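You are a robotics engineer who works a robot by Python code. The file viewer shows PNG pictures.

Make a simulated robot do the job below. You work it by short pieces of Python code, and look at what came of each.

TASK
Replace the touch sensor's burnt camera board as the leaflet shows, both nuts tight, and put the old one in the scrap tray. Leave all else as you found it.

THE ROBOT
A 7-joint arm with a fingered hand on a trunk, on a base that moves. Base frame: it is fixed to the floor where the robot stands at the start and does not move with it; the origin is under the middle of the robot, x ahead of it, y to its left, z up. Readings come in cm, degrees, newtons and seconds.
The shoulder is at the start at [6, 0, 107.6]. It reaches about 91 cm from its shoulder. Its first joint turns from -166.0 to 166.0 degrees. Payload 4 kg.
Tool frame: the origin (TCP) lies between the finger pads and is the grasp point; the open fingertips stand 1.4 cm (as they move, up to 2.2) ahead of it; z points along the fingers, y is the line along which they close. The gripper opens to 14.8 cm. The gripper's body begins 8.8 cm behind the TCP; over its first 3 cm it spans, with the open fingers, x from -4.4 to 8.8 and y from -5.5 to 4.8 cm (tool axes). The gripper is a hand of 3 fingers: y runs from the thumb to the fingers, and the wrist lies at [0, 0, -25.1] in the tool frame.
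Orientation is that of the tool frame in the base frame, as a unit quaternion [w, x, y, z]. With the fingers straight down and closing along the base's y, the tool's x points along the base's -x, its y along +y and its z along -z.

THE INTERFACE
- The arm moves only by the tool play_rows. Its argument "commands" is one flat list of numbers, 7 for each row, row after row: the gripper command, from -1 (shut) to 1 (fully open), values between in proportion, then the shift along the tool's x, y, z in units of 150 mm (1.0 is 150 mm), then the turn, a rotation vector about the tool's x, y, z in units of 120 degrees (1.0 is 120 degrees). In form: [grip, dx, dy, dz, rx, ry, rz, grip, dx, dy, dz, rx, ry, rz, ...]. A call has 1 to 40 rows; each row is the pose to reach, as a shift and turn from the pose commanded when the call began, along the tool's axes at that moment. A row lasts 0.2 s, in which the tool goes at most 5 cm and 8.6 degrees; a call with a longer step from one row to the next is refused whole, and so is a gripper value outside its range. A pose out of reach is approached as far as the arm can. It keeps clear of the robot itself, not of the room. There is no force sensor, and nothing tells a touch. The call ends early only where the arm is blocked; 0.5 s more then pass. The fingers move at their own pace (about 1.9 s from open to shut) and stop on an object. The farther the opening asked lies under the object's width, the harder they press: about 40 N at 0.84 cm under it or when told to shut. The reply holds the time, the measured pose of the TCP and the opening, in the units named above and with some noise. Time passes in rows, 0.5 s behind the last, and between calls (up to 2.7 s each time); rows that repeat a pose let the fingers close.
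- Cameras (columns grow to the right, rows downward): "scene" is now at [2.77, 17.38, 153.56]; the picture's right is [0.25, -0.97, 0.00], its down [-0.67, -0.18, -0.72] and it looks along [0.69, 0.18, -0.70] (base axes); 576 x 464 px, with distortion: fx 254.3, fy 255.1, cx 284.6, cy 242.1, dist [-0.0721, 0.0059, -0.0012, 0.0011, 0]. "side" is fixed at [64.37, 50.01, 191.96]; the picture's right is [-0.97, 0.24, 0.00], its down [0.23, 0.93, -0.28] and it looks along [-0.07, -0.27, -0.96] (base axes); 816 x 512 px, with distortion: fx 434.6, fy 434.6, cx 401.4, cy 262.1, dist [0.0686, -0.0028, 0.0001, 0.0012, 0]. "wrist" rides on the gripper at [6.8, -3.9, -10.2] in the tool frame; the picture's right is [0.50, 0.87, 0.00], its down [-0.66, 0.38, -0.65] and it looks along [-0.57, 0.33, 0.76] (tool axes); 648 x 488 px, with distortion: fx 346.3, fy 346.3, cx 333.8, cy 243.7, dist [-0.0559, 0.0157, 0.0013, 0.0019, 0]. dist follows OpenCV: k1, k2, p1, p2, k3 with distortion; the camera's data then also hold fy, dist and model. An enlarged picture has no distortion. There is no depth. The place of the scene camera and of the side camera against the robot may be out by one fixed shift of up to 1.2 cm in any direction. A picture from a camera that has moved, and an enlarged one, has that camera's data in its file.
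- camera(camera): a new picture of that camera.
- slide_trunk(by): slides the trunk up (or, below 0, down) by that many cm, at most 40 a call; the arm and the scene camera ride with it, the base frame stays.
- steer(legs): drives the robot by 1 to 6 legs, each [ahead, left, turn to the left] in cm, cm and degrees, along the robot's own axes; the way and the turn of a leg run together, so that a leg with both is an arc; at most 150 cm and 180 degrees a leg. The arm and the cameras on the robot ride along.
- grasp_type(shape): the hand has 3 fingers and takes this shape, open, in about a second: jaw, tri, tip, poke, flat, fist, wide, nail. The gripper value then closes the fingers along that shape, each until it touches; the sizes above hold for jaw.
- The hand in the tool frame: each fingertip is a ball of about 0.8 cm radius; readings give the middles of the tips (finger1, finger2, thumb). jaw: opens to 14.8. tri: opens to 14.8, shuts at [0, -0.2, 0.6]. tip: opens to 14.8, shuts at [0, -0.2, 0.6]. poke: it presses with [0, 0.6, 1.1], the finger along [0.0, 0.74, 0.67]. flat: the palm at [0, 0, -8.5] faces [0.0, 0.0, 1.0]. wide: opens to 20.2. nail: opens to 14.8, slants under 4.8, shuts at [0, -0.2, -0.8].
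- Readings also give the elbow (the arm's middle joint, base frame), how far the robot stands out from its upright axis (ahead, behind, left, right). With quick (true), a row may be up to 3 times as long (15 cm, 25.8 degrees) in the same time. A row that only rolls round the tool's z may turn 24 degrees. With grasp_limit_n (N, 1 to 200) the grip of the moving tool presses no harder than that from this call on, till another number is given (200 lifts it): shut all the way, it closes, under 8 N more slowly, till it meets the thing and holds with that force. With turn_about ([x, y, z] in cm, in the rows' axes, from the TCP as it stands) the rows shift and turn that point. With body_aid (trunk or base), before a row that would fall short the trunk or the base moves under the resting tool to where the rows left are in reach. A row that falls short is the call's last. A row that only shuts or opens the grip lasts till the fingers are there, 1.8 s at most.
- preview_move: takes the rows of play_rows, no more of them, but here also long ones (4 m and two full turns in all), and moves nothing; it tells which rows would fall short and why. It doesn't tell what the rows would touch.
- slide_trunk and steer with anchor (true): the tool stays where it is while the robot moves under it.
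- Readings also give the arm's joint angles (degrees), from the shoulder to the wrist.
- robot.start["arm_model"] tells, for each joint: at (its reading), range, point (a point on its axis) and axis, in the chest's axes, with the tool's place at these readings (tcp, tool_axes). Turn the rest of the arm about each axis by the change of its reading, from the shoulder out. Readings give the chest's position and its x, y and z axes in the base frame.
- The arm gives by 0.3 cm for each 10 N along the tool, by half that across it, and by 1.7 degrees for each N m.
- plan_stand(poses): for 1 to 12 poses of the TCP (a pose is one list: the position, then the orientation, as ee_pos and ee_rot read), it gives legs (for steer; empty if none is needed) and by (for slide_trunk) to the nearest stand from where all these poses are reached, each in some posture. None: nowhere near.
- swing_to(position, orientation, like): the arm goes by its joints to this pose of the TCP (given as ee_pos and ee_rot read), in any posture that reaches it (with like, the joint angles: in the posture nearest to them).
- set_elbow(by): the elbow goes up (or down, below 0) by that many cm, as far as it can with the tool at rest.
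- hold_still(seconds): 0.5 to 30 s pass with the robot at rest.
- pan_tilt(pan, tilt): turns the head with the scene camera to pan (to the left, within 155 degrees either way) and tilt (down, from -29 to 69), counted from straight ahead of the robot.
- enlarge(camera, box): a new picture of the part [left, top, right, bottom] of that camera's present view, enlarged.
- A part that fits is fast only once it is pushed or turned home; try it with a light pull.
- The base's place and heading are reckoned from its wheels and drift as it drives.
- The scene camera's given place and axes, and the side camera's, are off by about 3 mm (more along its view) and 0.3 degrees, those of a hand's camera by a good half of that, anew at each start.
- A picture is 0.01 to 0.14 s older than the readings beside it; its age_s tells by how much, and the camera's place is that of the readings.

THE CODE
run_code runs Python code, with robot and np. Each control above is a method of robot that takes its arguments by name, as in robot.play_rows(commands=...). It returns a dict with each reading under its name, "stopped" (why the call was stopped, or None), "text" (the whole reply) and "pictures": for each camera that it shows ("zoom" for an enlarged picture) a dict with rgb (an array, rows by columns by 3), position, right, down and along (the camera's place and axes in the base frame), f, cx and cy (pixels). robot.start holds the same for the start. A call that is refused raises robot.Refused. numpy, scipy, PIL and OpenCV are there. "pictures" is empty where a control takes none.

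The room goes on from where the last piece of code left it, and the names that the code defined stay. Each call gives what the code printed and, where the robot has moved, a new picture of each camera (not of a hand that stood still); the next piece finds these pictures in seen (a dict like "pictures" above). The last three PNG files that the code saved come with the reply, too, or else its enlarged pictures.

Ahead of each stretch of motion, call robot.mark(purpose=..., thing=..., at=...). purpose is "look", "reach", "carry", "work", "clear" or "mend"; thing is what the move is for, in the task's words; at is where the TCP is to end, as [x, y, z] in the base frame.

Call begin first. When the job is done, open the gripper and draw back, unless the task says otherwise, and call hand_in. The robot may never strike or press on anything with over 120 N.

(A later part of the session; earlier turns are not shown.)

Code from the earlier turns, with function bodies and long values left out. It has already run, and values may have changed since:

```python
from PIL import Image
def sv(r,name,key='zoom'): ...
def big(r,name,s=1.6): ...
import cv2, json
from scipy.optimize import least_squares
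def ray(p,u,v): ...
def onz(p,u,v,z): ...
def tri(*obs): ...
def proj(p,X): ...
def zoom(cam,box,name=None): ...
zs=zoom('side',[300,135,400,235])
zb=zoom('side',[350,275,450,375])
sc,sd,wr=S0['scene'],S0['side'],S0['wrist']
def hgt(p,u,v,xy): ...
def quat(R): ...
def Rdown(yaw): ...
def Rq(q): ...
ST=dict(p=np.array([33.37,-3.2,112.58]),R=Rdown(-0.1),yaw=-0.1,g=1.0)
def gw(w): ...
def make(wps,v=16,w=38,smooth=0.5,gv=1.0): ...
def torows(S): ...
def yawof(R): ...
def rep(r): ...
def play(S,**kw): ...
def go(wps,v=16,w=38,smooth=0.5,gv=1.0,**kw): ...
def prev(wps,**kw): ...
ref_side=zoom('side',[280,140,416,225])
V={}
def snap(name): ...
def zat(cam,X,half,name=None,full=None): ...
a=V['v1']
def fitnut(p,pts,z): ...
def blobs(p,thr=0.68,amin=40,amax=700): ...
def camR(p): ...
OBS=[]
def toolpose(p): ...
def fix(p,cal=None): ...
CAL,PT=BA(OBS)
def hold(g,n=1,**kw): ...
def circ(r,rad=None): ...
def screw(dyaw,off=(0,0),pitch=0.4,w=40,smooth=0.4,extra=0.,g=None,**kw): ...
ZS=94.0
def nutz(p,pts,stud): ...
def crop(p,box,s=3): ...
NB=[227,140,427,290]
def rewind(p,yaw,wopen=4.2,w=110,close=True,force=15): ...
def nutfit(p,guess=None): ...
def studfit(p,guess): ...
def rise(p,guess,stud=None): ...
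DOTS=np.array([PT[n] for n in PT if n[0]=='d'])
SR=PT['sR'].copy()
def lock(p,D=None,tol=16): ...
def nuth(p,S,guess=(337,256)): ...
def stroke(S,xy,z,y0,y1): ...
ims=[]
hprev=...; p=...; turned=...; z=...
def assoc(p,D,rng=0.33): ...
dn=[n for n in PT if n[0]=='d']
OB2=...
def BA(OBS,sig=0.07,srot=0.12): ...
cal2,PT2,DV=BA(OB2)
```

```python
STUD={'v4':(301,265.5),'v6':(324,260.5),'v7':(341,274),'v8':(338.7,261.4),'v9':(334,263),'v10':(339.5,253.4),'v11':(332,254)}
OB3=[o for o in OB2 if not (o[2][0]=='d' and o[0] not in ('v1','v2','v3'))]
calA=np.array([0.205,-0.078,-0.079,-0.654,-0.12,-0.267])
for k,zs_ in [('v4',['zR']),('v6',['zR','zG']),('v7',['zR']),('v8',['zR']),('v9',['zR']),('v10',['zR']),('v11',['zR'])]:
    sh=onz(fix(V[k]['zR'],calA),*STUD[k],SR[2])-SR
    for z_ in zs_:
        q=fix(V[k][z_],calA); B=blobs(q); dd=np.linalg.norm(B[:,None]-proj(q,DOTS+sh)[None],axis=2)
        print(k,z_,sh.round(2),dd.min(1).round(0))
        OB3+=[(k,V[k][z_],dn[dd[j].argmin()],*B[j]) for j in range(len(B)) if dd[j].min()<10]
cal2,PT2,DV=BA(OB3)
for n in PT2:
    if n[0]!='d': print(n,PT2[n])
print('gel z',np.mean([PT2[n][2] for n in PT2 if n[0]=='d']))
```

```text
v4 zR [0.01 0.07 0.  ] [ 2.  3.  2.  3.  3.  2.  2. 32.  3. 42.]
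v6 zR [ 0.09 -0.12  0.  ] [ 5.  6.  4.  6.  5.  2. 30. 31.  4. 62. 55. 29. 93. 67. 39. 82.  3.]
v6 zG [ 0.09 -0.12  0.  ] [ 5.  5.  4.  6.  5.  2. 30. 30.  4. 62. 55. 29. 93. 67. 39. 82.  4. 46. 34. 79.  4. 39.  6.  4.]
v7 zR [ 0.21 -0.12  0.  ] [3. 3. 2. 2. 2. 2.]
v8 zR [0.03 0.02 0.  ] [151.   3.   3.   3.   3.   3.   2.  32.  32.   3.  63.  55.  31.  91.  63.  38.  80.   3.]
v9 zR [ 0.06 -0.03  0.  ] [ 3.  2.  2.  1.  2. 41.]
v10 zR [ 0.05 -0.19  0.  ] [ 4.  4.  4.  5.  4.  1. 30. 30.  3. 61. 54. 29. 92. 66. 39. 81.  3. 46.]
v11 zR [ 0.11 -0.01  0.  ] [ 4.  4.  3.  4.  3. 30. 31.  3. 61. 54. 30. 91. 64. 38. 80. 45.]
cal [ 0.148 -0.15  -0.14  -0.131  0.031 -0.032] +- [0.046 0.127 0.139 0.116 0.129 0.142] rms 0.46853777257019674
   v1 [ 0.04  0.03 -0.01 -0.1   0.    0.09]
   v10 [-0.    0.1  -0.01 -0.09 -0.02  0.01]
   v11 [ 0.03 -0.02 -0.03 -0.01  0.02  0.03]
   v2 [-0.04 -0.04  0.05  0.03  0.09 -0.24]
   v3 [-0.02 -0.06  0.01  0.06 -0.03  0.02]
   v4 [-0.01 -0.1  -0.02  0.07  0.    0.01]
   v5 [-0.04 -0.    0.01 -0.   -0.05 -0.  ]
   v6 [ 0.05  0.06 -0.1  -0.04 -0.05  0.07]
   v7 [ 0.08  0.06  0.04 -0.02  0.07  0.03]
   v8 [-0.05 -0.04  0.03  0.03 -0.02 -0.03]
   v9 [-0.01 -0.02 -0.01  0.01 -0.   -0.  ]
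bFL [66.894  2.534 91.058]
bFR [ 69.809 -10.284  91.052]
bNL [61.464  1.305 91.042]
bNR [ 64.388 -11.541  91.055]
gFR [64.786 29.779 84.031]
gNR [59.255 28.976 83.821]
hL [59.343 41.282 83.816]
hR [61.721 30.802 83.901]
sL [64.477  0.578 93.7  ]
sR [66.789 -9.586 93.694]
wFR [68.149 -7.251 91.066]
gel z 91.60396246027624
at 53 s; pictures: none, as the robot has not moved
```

```python
CAL=cal2.copy(); PT=PT2; SR=PT['sR'].copy(); SL=PT['sL'].copy(); ZS=93.69; ZG=91.60
q=fix(a['zG'],CAL+DV['v1']); DOTS=np.array([onz(q,u,v,ZG) for u,v in blobs(q)])
def lock(p,D=None):
    D=DOTS if D is None else D
    p=fix(p); m=assoc(p,D,0.28)
    if len(m)<4: return p,0
    i=[x[0] for x in m]; B=np.array([x[1:] for x in m])
    def res(x):
        q=dict(p); q['position']=p['position']+x; return np.r_[(proj(q,D[i])-B).ravel(),x/0.07]
    x=least_squares(res,np.zeros(3),loss='soft_l1').x; q=dict(p); q['position']=p['position']+x; return q,len(m)
for k in ('v6','v8','v10','v11'): hprev=nuth(V[k]['zR'],SR)
def stroke(S,xy,z,y0,y1):
    r=rewind([*xy,z],y0,w=115)
    r=screw(y1-y0,(0,0),pitch=0.125,extra=0.18,w=110); print('   ',circ(r))
    p=zoom('wrist',NB); return p,nuth(p,S,(335,250))
ims=[]
for i in range(2):
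    p,h=stroke(SR,(66.74,-9.57),ZS+hprev-0.05,-278,52); turned+=330; ims.append(p['rgb'])
    d=h-hprev; hprev=h; print('turned',turned,'rise',round(d,3))
    if abs(d-0.11)>0.06: break
Image.fromarray(np.hstack(ims)).save('a.png')
```

```text
nut top above stud tip -0.135 (dots 17, miss 0.02, r 1.45, ang 9.4)
   nut top above stud tip -0.035 (dots 17, miss 0.01, r 1.47, ang 8.8)
   nut top above stud tip 0.088 (dots 18, miss 0.02, r 1.49, ang 4.6)
   nut top above stud tip 0.205 (dots 16, miss 0.01, r 1.50, ang 4.2)
t 58.9 pos [66.74, -9.54, 93.86] err [0.    0.03  0.015] yaw -278.0 roterr [ 0.16 -0.01 -0.19] w 2.33 j [5.4, 65.7, -38.2, 51.5, 36.3, 72.4, 152.0] elb [39.69, 7.12, 126.14] chestz 114.76  
   tips [[1.56, 0.97, 0.56], [-1.7, 1.04, 0.49], [-0.01, -1.99, 0.65]]
t 63.0 pos [66.83, -9.6, 94.08] err [ 0.09  -0.03  -0.059] yaw 52.0 roterr [ 0.11  0.31 -0.15] w 2.29 j [29.5, 62.6, 21.7, 50.6, -20.5, 70.0, -153.8] elb [36.18, -1.82, 127.06] chestz 114.76  
   tips [[1.68, 0.99, 0.64], [-1.7, 1.04, 0.49], [-0.01, -1.99, 0.65]]
    [-0.025 -0.012  1.978]
   nut top above stud tip 0.405 (dots 16, miss 0.05, r 1.58, ang 3.1)
turned 1645 rise 0.201
at 63 s; pictures: scene, wrist, side, a.png
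```

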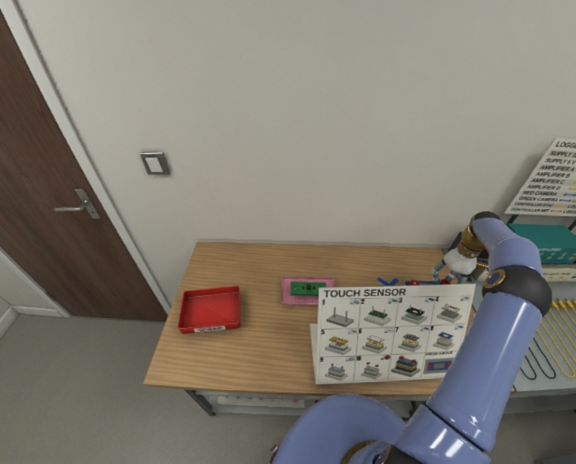

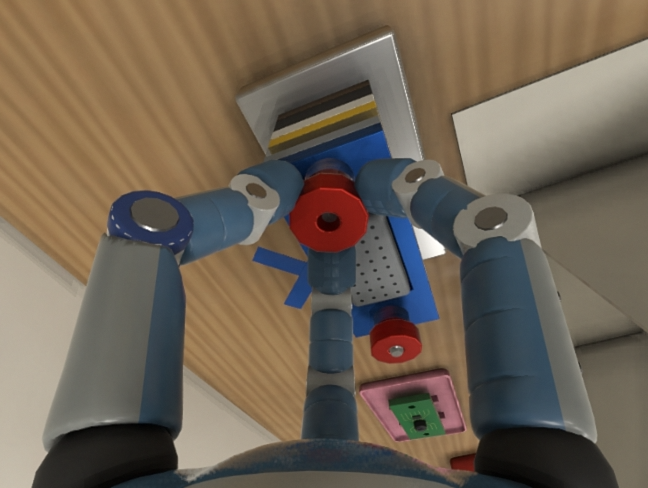

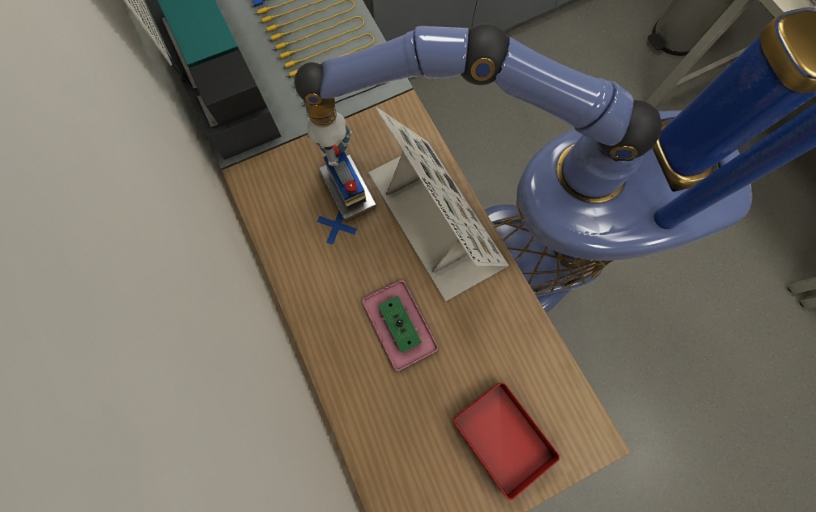

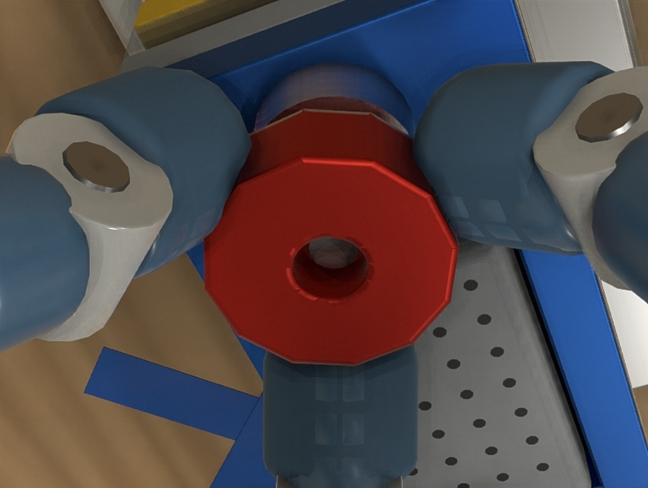

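```python
robot.mark(purpose='carry',thing='right nut: off the stud and onto the table',at=[69.5,18.0,83.4])
r=go([dict(dz=0.45,T=0.3)],smooth=0.2)
p=zoom('wrist',NB,'a.png'); h=nuth(p,SR,(332,262))
```

```text
t 64.1 pos [66.7, -9.61, 94.61] err [-0.04  -0.04   0.021] yaw 52.0 roterr [ 0.16  0.2  -0.3 ] w 2.37 j [29.7, 62.2, 21.8, 50.7, -20.4, 70.3, -153.9] elb [36.38, -1.82, 127.51] chestz 114.76  
   tips [[1.61, 0.99, 0.51], [-1.69, 0.89, 0.53], [-0.01, -1.99, 0.65]]
   nut top above stud tip 0.772 (dots 18, miss 0.05, r 1.64, ang 3.0)
at 64 s; pictures: scene, wrist, side, a.png
```

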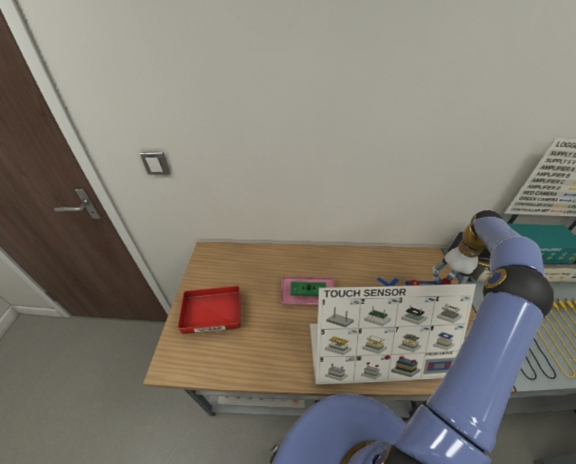

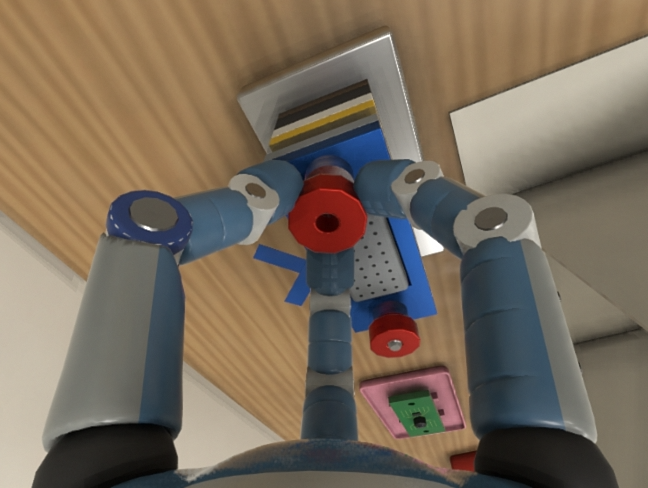

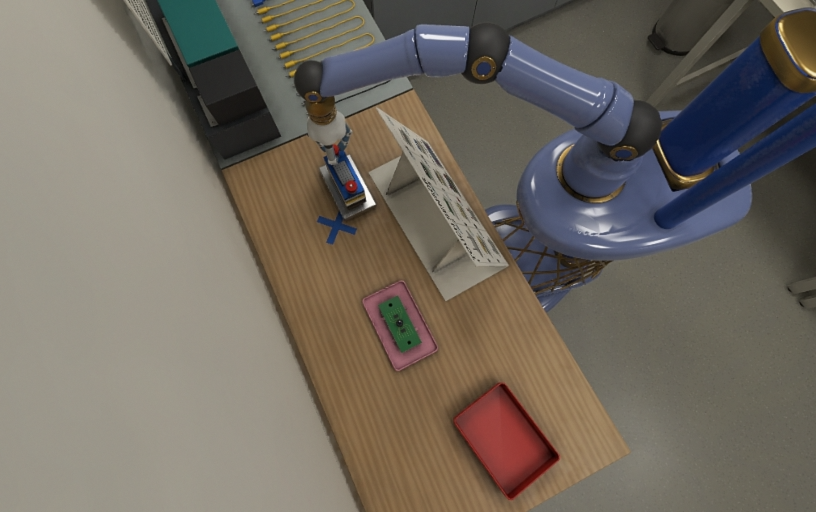

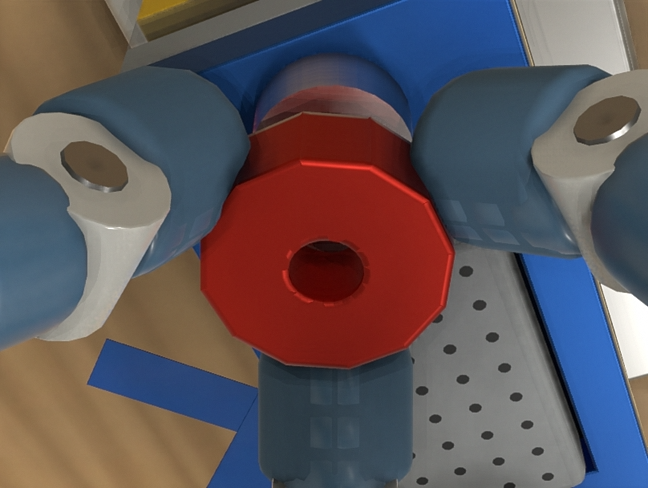

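```python
vv=lambda k,z: fix(V[k][z],CAL+DV[k])
sideobs=[(zs,'sR',325,86),(zs,'sL',413,257),(zs,'bNR',371,69),(zs,'bFR',272,112),(zs,'bFL',382,331),(zs,'bNL',483,283)]
wobs={'x1':[(vv('v6','zR'),112,359),(vv('v11','zR'),105,348)],'x2':[(vv('v6','zR'),93,405),(vv('v11','zR'),85,394)],'x3':[(vv('v2','zB'),51,190)],
      'hR':[(vv('v3','zP'),310,238),(vv('v6','zP'),300.5,245)],'hL':[(vv('v3','zP'),300.5,378.5),(vv('v6','zP'),373,370)],'gNR':[(vv('v3','zP'),416,224),(vv('v6','zP'),386,209)],'gFR':[(vv('v3','zP'),206,207),(vv('v6','zP'),196,243)],
      'foot':[(vv('v1','zG'),66,297),(vv('v6','zG'),1e9,0)][:1]}
sobs={'x1':(zs,251,412),'x2':(zs,237,441),'x3':(zs,443,477),'hR':(zb,358,153),'hL':(zb,454,344),'gNR':(zb,397,104),'gFR':(zb,295,153),'foot':(zs,501,189)}
nm=list(sobs)
def res(x):
    out=[x[:3]/0.8,x[3:6]/0.3]
    for p,n,u,v in sideobs: out.append((proj(fix(p,x[:6]),PT[n])[0]-[u,v])/1.2)
    X=x[6:].reshape(-1,3)
    for n,Xi in zip(nm,X):
        p,u,v=sobs[n]; out.append((proj(fix(p,x[:6]),Xi)[0]-[u,v])/1.2)
        for p,u,v in wobs[n]: out.append((proj(p,Xi)[0]-[u,v])/2.5)
    return np.concatenate(out)
s=least_squares(res,np.r_[np.zeros(6),np.array([tri(sobs[n],*wobs[n])[0] for n in nm]).ravel()])
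SCAL=s.x[:6]; print(SCAL,np.sqrt(np.mean(s.fun**2)))
for n,X in zip(nm,s.x[6:].reshape(-1,3)): print(n,X); PT[n]=X
q=vv('v3','zB'); cc=PT['bFR'][:2]
for n,(u,v) in dict(bot=(184,190),brown=(180,204),black=(168,235),white=(161,256),yel=(154,276),clear=(146,302),grey=(139,326),blue=(131,352)).items(): print(n,hgt(q,u,v,cc))
print('base',[onz(fix(zs,SCAL),*q_,83.85) for q_ in [(406,101),(249,167),(378,428),(541,353)]])
print('pink',[onz(fix(zb,SCAL),*q_,83.2) for q_ in [(425,22),(210,125),(385,497),(610,380)]])
print('leaf',[onz(fix(sd,SCAL),*q_,108) for q_ in [(377,109),(476,265)]])
```

```text
[ 0.348 -0.333  0.529 -0.293  0.096  0.111] 0.5523374820573321
x1 [74.73   1.321 81.943]
x2 [75.731  2.801 82.046]
x3 [65.698  7.32  81.996]
hR [61.835 29.952 84.26 ]
hL [59.532 39.985 84.267]
gNR [59.425 28.039 84.234]
gFR [64.823 29.223 84.269]
foot [59.155 -7.858 82.563]
bot [ 69.789 -10.284  83.903]
brown [ 69.779 -10.284  84.713]
black [ 69.808 -10.284  86.393]
white [ 69.808 -10.284  87.385]
yel [ 69.813 -10.284  88.257]
clear [ 69.804 -10.284  89.276]
grey [ 69.791 -10.284  90.127]
blue [ 69.784 -10.284  90.974]
base [array([ 63.029, -13.58 ,  83.85 ]), array([ 72.009, -11.707,  83.85 ]), array([68.34 ,  4.593, 83.85 ]), array([59.222,  2.509, 83.85 ])]
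pink [array([57.034, 24.104, 83.2  ]), array([68.595, 26.656, 83.2  ]), array([64.384, 46.029, 83.2  ]), array([52.655, 43.315, 83.2  ])]
leaf [array([ 55.011,  -8.942, 108.   ]), array([ 43.852,  30.539, 108.   ])]
at 64 s; pictures: none, as the robot has not moved
```

```python
N1=np.array([69.1,18.3]); N2=np.array([70.7,10.6])
r=go([dict(dz=1.6,v=5),dict(p=[68.3,-4,97.2],yaw=20),dict(p=[69.1,15,95.5],yaw=-65),dict(p=[*N1,86],yaw=-110),dict(p=[*N1,83.9],v=6)],w=41)
p=zoom('wrist',NB,'a.png'); zat('side',[*N1,83],45,'b.png')
```

```text
t 70.4 pos [69.27, 18.18, 83.9] err [ 0.17 -0.12  0.  ] yaw -110.0 roterr [0.25 0.04 0.05] w 2.4 j [-10.1, 67.7, -9.9, 57.3, 11.2, 55.8, 19.7] elb [40.23, 17.45, 124.23] chestz 114.91  
   tips [[1.61, 0.99, 0.51], [-1.69, 0.89, 0.53], [0.06, -2.08, 0.7]]
at 70 s; pictures: scene, wrist, side, a.png, b.png
```

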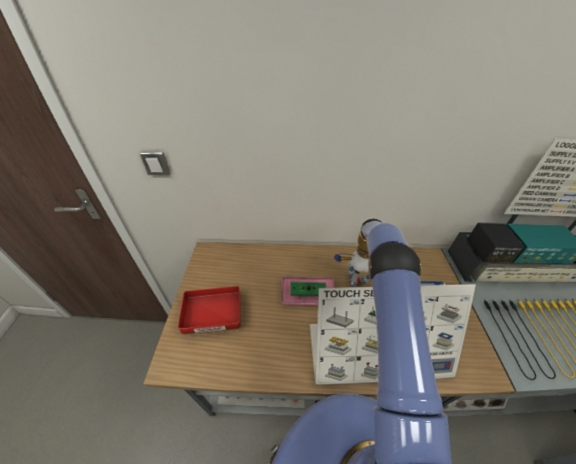

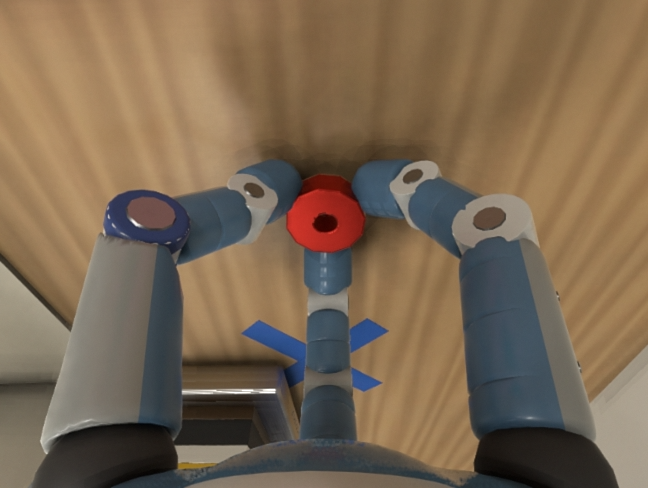

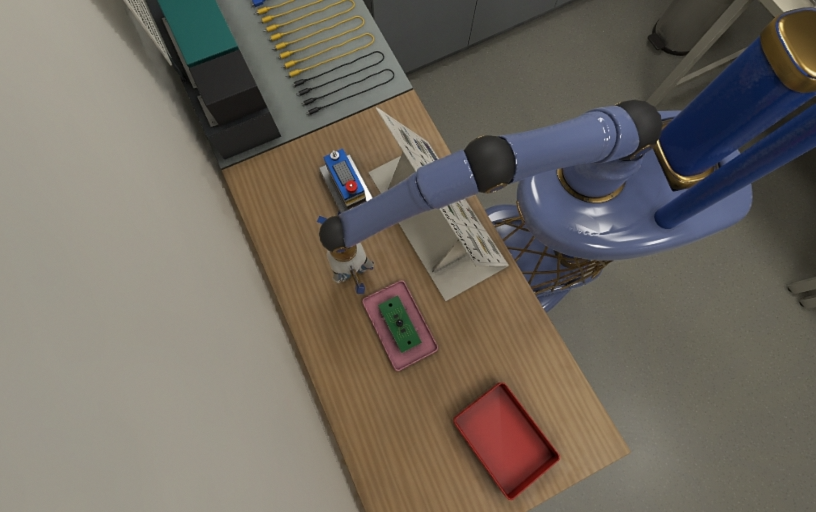

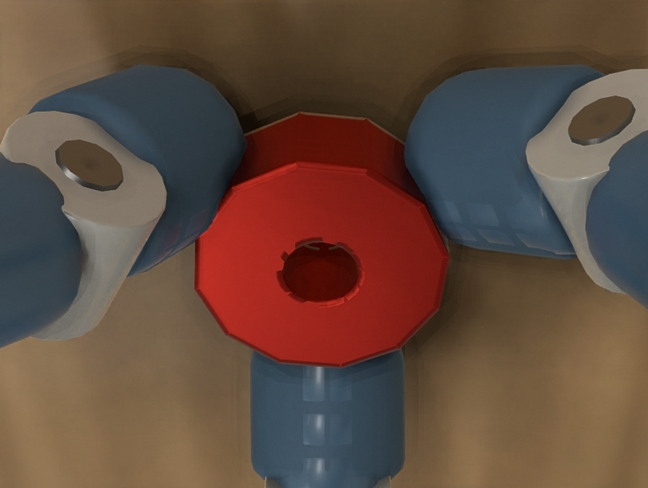

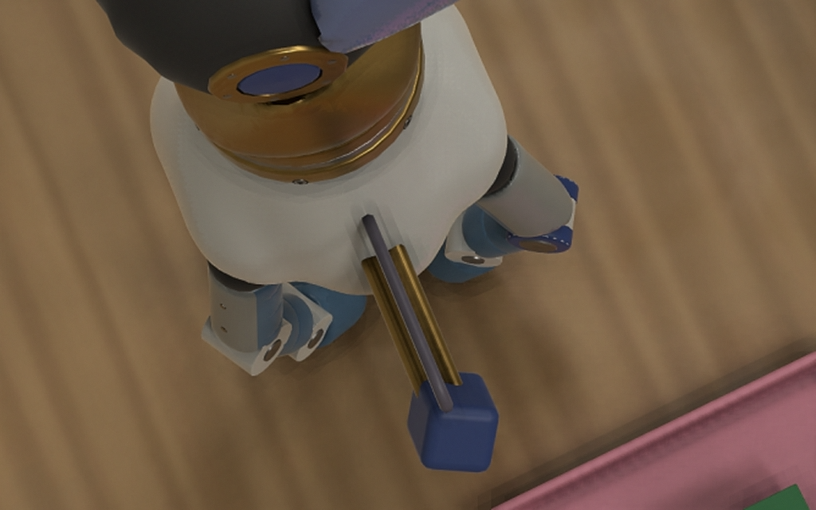

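```python
r=play([*make([dict(p=[*N1,83.4],T=0.3)],smooth=0.2),np.r_[N1,83.4,-110,-1],np.r_[N1,83.4,-110,gw(4.4)]])
V['n1']=dict(zR=zoom('wrist',NB,'a.png'),st=dict(ST))
robot.mark(purpose='reach',thing='left nut of the touch sensor',at=[64.45,0.6,93.5])
r=go([dict(dz=2.5,v=8),dict(p=[68.5,15,96],yaw=-165),dict(p=[64.9,2,97.3],yaw=-235),dict(p=[64.43,0.6,96],yaw=-255),dict(p=[64.43,0.6,93.5],yaw=-270,v=6)],w=41)
p=snap('v12'); V['v12']['zR']=zoom('wrist',NB,'b.png'); V['v12']['zO']=zat('wrist',[66.79,-9.59,92],54,'c.png')
```

```text
t 72.7 pos [69.21, 18.15, 83.48] err [ 0.11 -0.15  0.08] yaw -110.0 roterr [ 0.16 -0.03  0.05] w 5.08 j [-10.0, 68.3, -9.8, 57.3, 11.2, 55.3, 19.6] elb [40.56, 17.57, 123.82] chestz 114.91  
   tips [[2.71, 1.45, 0.52], [-2.44, 1.27, 0.46], [0.05, -3.19, 0.53]]
t 77.9 pos [64.37, 0.48, 93.56] err [-0.06 -0.12  0.06] yaw -270.0 roterr [0.   0.16 0.08] w 4.48 j [-11.5, 58.4, -42.9, 72.8, 40.2, 63.9, 144.7] elb [38.39, 16.01, 130.37] chestz 114.96  
   tips [[2.57, 1.57, 0.61], [-2.56, 1.5, 0.58], [0.03, -3.0, 0.62]]
at 78 s; pictures: scene, wrist, side, a.png, b.png, c.png
```

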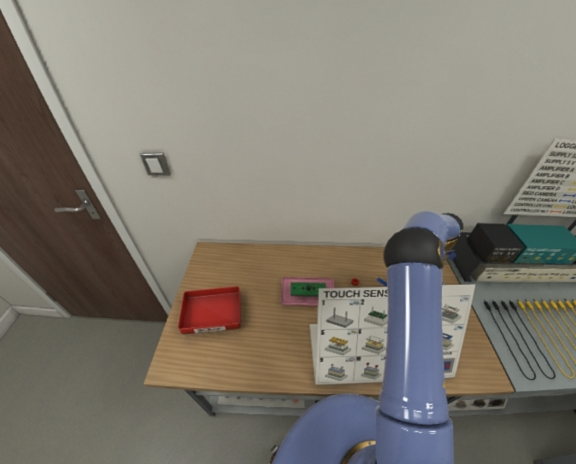

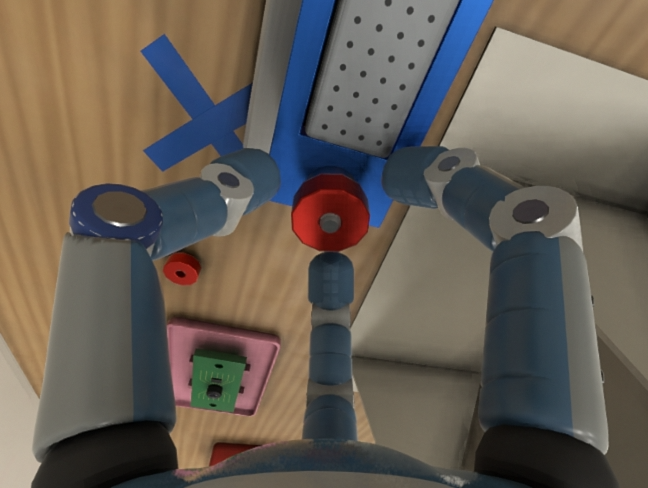

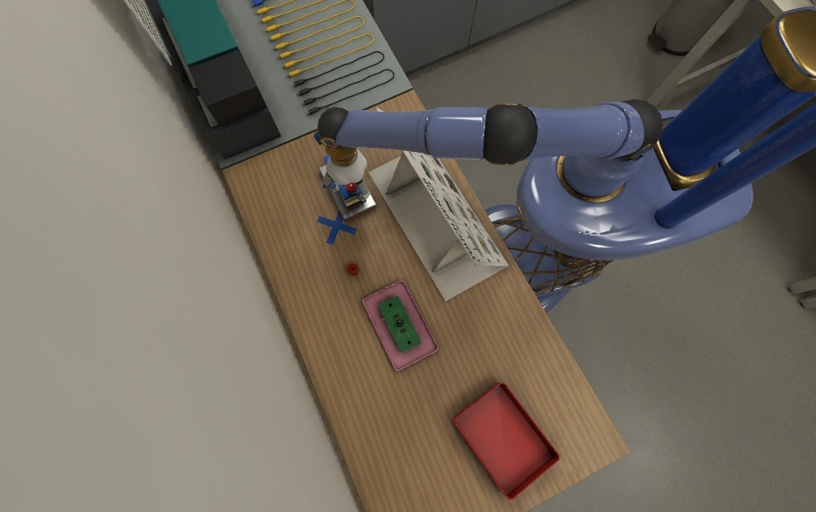

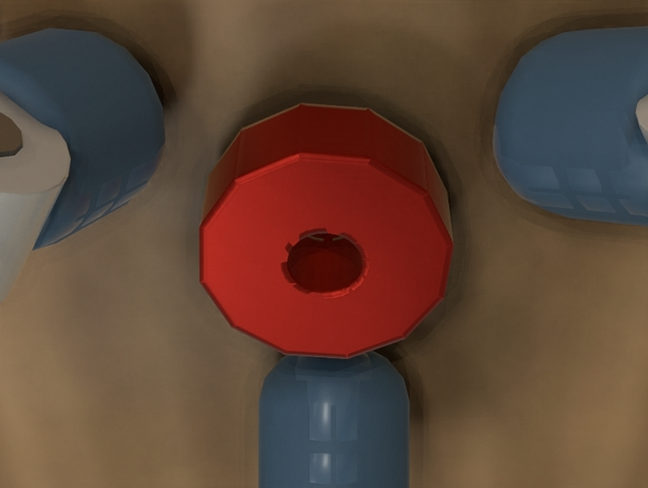

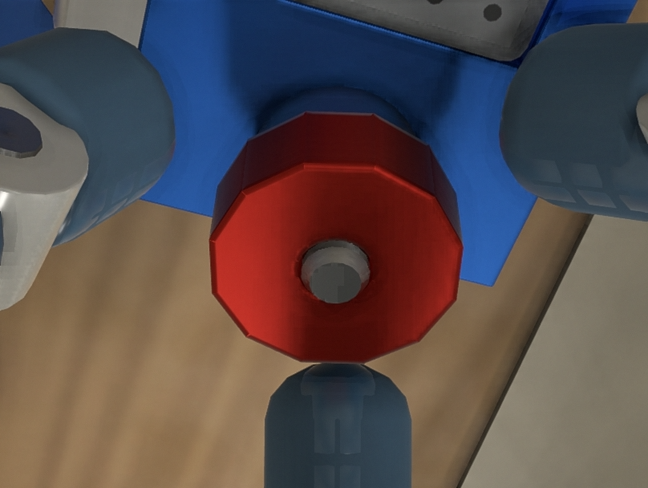

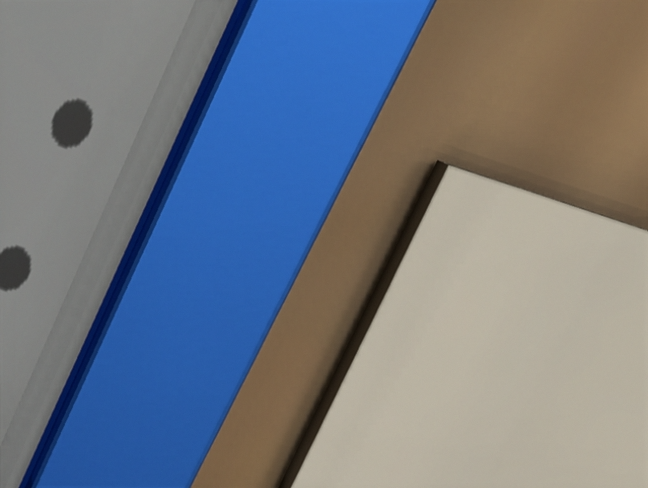

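```python
rise(V['v12']['zR'],(335,268),(335,283))
r=hold(-1,grasp_limit_n=15); print(circ(r))
robot.mark(purpose='work',thing='left nut: unscrew',at=[64.45,0.6,94.1])
y0=ST['yaw']; S=make([dict(yaw=y0+20,w=45),dict(yaw=y0+332,w=110)],smooth=0.4); S[:,2]+=(S[:,3]-y0)/360*0.125
r=play(S); print(circ(r)); turnedL=332
p=zoom('wrist',NB,'a.png'); rise(p,(335,268))
q=zoom('side',[280,140,416,225]); Image.fromarray(np.vstack([ref_side['rgb'],q['rgb']])).save('c.png')
```

```text
stud [335 283] None [64.48  0.58 93.69] nut above stud -0.248 r 1.456 ang 12.5 side miss 0.001
t 79.2 pos [64.37, 0.5, 93.57] err [-0.06 -0.1   0.07] yaw -270.0 roterr [0.08 0.08 0.16] w 2.55 j [-11.5, 58.4, -42.9, 72.8, 40.2, 63.9, 144.6] elb [38.39, 16.01, 130.37] chestz 114.96  
   tips [[1.81, 1.14, 0.54], [-1.69, 0.91, 0.59], [0.06, -2.1, 0.59]]
[ 0.13  -0.045  2.056]
t 83.5 pos [64.51, 0.37, 93.59] err [ 0.08  -0.23  -0.025] yaw 62.0 roterr [-0.1  -0.06 -0.25] w 2.48 j [28.4, 54.3, 29.1, 72.6, -27.4, 59.9, -148.0] elb [34.8, 0.36, 131.9] chestz 114.96  
   tips [[1.68, 1.13, 0.57], [-1.59, 1.01, 0.49], [0.02, -1.89, 0.49]]
[0.083 0.042 1.933]
stud [345.  263.8] [ 27  16 283] [64.4   0.15 93.69] nut above stud 0.328 r 1.473 ang 11.9 side miss 0.067
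at 84 s; pictures: scene, wrist, side, a.png, c.png
```

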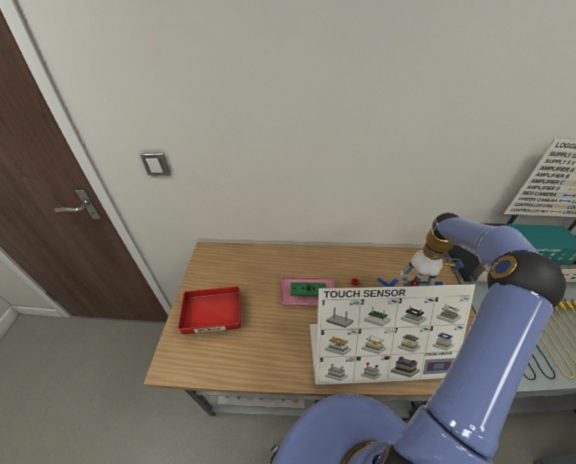

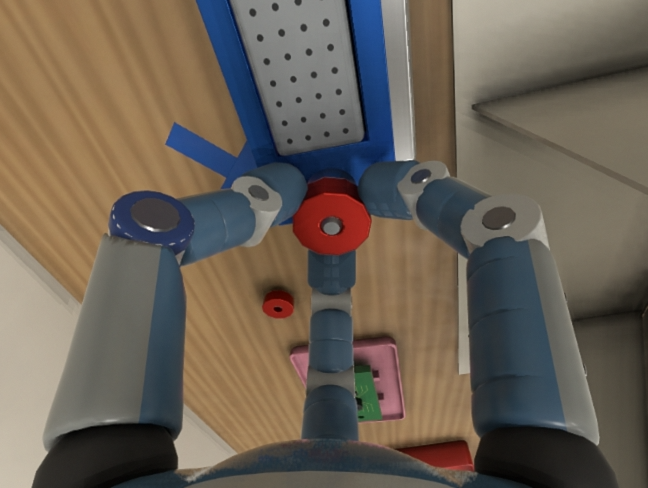

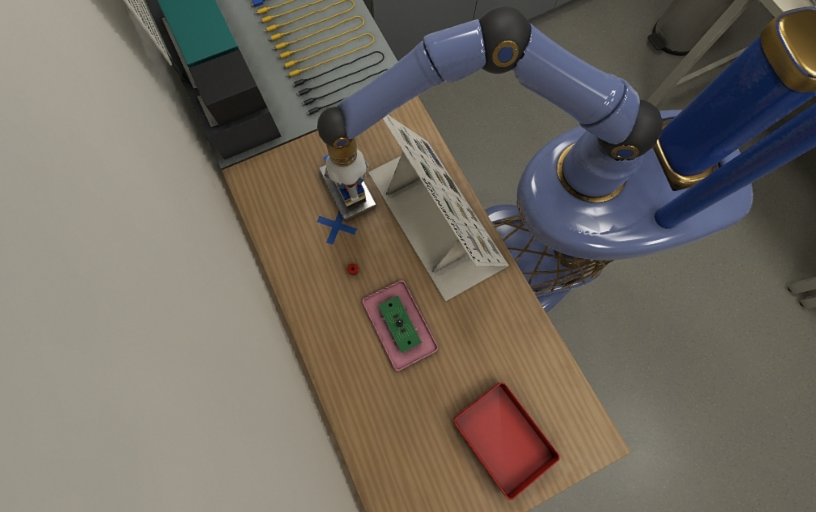

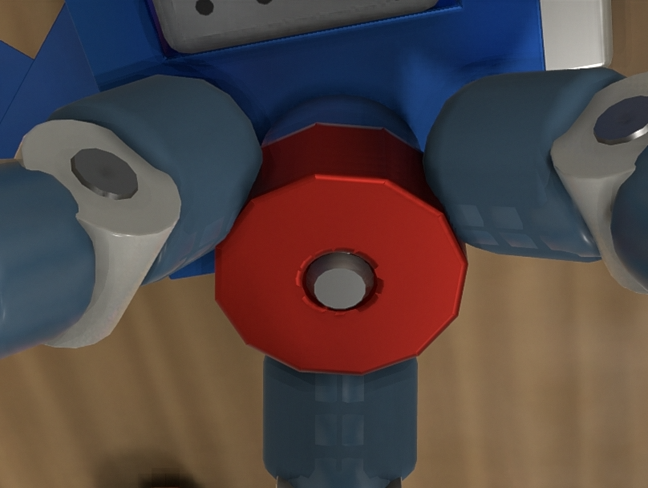

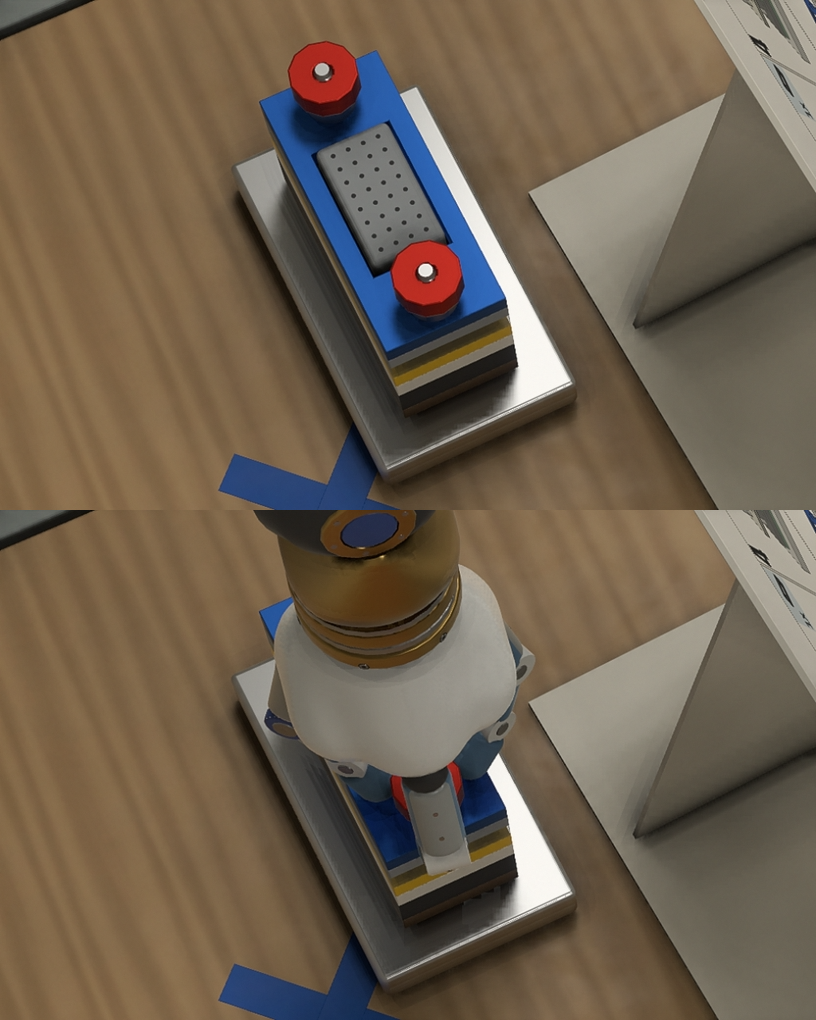

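```python
rise(p,(341,275),(340,287))
z=93.58; ims=[]
for i in range(3):
    r=rewind([64.43,0.62,z],-272,w=115)
    r=screw(336,(0,0),pitch=0.125,extra=0.0 if i<2 else 0.15,w=110); turnedL+=336; print('   ',circ(r),turnedL); z+=0.115
    p=zoom('wrist',NB); ims.append(p['rgb'][60:420,150:520])
Image.fromarray(np.hstack(ims)).save('a.png')
```

```text
stud [340 287] None [64.44  0.49 93.69] nut above stud -0.105 r 1.473 ang 11.9 side miss 0.013
t 89.7 pos [64.61, 0.6, 93.53] err [ 0.18 -0.02 -0.05] yaw -272.0 roterr [ 0.24 -0.09  0.06] w 2.38 j [-10.9, 57.9, -42.0, 72.5, 39.4, 63.9, 147.2] elb [38.67, 15.97, 130.26] chestz 114.86  
   tips [[1.84, 1.07, 0.6], [-1.69, 0.94, 0.6], [-0.01, -1.88, 0.56]]
t 93.8 pos [64.58, 0.55, 93.69] err [ 0.15  -0.07  -0.007] yaw 64.0 roterr [-0.16  0.04  0.17] w 2.36 j [28.2, 54.3, 29.1, 72.1, -27.2, 60.3, -150.4] elb [35.13, 0.23, 131.95] chestz 114.96  
   tips [[1.87, 0.98, 0.52], [-1.63, 0.96, 0.49], [-0.01, -1.88, 0.56]]
    [0.125 0.079 1.964] 668
t 100.0 pos [64.54, 0.51, 93.71] err [ 0.11  -0.11   0.015] yaw -272.0 roterr [-0.   -0.16  0.06] w 2.47 j [-11.2, 58.0, -42.4, 72.7, 39.6, 63.8, 147.1] elb [38.04, 15.94, 130.68] chestz 114.96  
   tips [[1.8, 0.94, 0.67], [-1.62, 1.05, 0.58], [0.01, -2.0, 0.41]]
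t 104.1 pos [64.52, 0.46, 93.89] err [ 0.09  -0.16   0.078] yaw 64.0 roterr [ 0.1   0.06 -0.24] w 2.32 j [28.5, 54.1, 29.1, 72.3, -26.9, 60.4, -150.3] elb [34.87, 0.17, 132.02] chestz 114.88  
   tips [[1.69, 0.94, 0.68], [-1.77, 0.96, 0.54], [0.04, -1.85, 0.51]]
    [-0.045  0.083  1.935] 1004
t 110.2 pos [64.39, 0.73, 93.71] err [-0.04  0.11 -0.1 ] yaw -272.0 roterr [-0.   -0.16 -0.11] w 2.4 j [-11.4, 57.6, -42.5, 72.9, 39.5, 64.0, 147.1] elb [38.25, 16.23, 130.7] chestz 114.83  
   tips [[1.81, 1.07, 0.58], [-1.77, 0.96, 0.54], [-0.01, -2.0, 0.61]]
t 114.2 pos [64.46, 0.6, 93.91] err [ 0.03  -0.02  -0.167] yaw 64.0 roterr [-0.02  0.26  0.27] w 2.47 j [28.3, 53.8, 29.2, 72.3, -27.0, 60.8, -150.3] elb [34.64, 0.34, 132.07] chestz 114.85  
   tips [[1.74, 1.05, 0.53], [-1.53, 1.01, 0.5], [-0.04, -1.9, 0.59]]
    [0.117 0.017 1.923] 1340
at 114 s; pictures: scene, wrist, side, a.png
```

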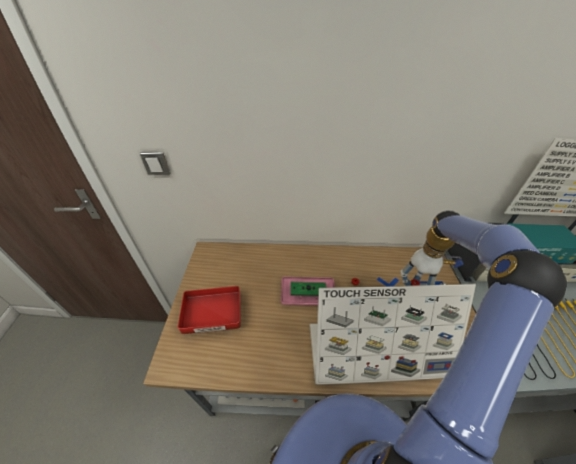

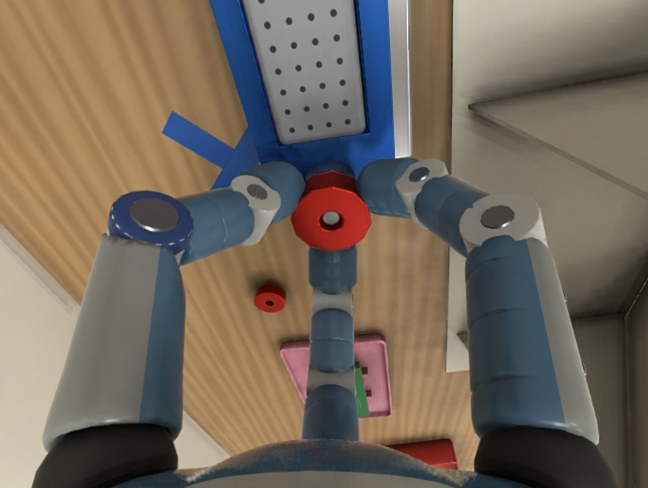

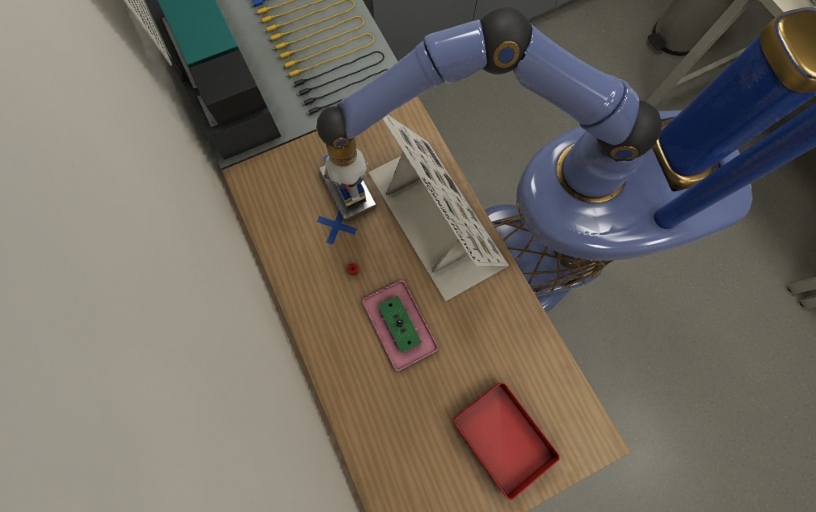

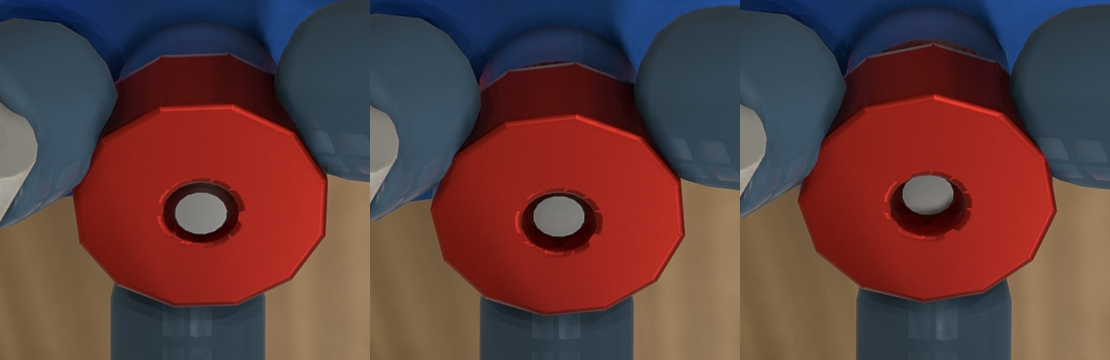

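```python
r=rewind([64.43,0.62,93.84],-272,w=115)
r=screw(320,(0,0),pitch=0.125,extra=0.3,w=110); print(circ(r))
LB=[200,60,480,271]
p=zoom('wrist',LB,'a.png'); print(nuth(p,SL,(300,378))); zoom('wrist',NB,'b.png')
```

```text
t 120.3 pos [64.53, 0.6, 93.88] err [ 0.1  -0.02  0.04] yaw -272.0 roterr [ 0.16 -0.16 -0.11] w 2.44 j [-11.2, 58.1, -42.4, 72.5, 39.7, 64.0, 147.3] elb [38.4, 16.23, 130.72] chestz 115.0  
   tips [[1.94, 1.12, 0.58], [-1.61, 0.96, 0.62], [0.01, -2.05, 0.61]]
t 124.2 pos [64.68, 0.56, 94.33] err [ 0.25  -0.06   0.079] yaw 48.0 roterr [-0.35  0.22  0.16] w 2.51 j [26.2, 52.8, 25.4, 72.1, -23.6, 60.1, -136.2] elb [34.8, 1.31, 132.51] chestz 114.81  
   tips [[1.83, 1.03, 0.53], [-1.44, 0.94, 0.59], [-0.06, -1.81, 0.49]]
[0.221 0.052 1.883]
   nut top above stud tip 0.663 (dots 18, miss 0.09, r 1.62, ang 20.7)
0.6629129905444131
at 124 s; pictures: scene, wrist, side, a.png, b.png
```

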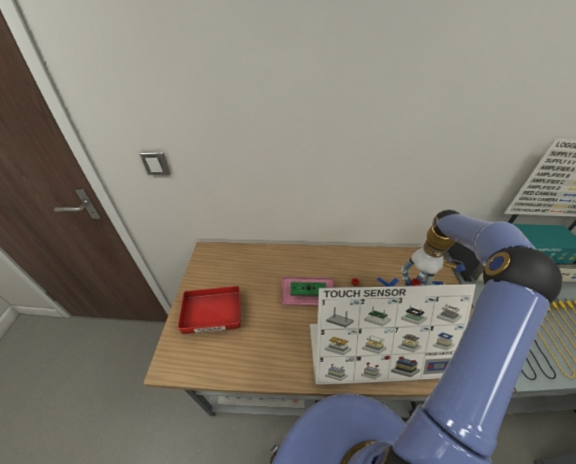

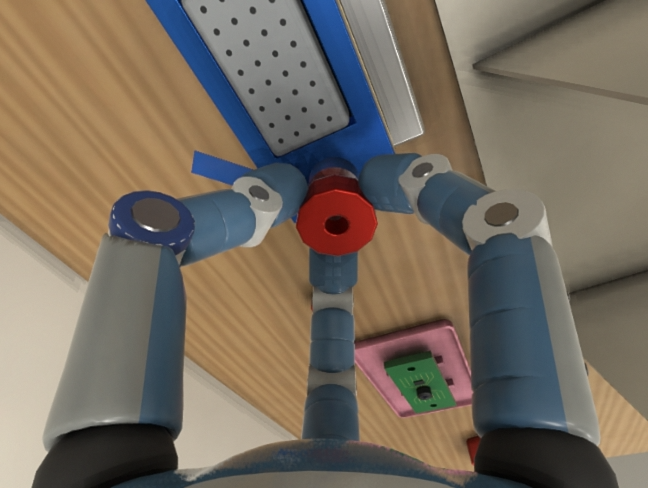

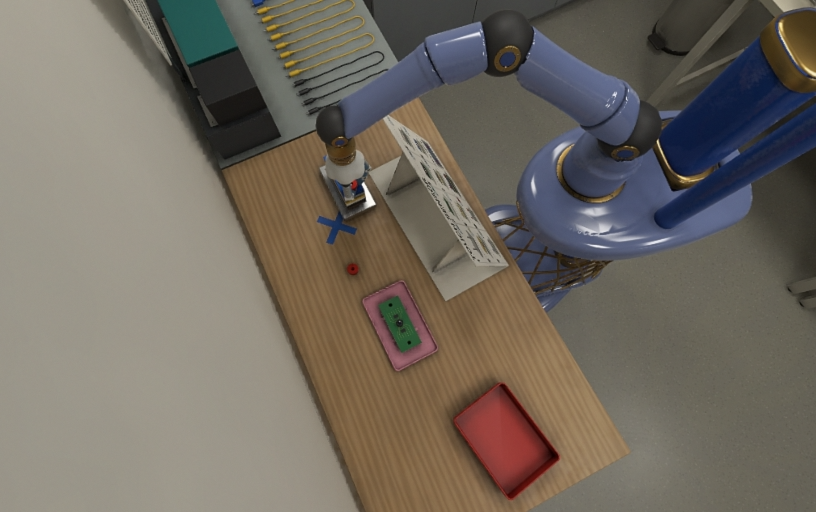

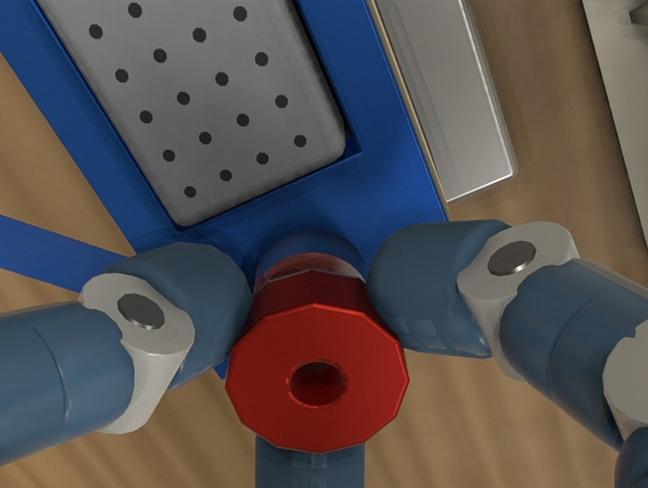

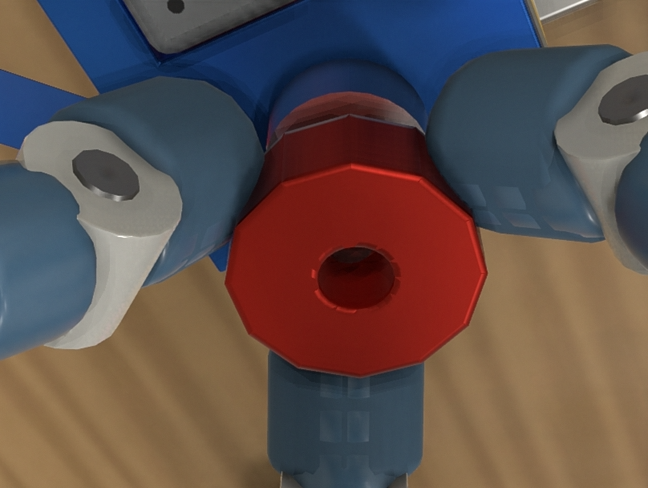

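```python
robot.mark(purpose='carry',thing='left nut: off the stud and onto the table',at=[*map(float,N2),83.4])
S=make([dict(dz=1.9,v=5),dict(p=[68,5.5,96.8],yaw=15),dict(p=[*N2,94.5],yaw=-30),dict(p=[*N2,85.5],yaw=-77),dict(p=[*N2,83.38],v=4)],w=41)
r=play([*S,np.r_[N2,83.38,-77,-1],np.r_[N2,83.38,-77,gw(4.4)]])
V['n2']=dict(zR=zoom('wrist',NB,'a.png'),st=dict(ST))
q=zoom('side',[280,140,416,225],'b.png'); V['side_nonuts']=q
V['n2']['zS']=zoom('wrist',[150,300,400,488],'c.png')
```

```text
t 130.5 pos [70.75, 10.48, 83.48] err [ 0.05 -0.12  0.1 ] yaw -77.0 roterr [ 0.27 -0.21 -0.02] w 5.31 j [2.3, 70.7, 1.1, 51.2, -0.9, 58.0, -14.7] elb [41.37, 11.3, 122.45] chestz 114.81  
   tips [[3.06, 1.76, 0.47], [-2.8, 1.65, 0.49], [-0.04, -3.26, 0.49]]
at 131 s; pictures: scene, wrist, side, a.png, b.png, c.png
```

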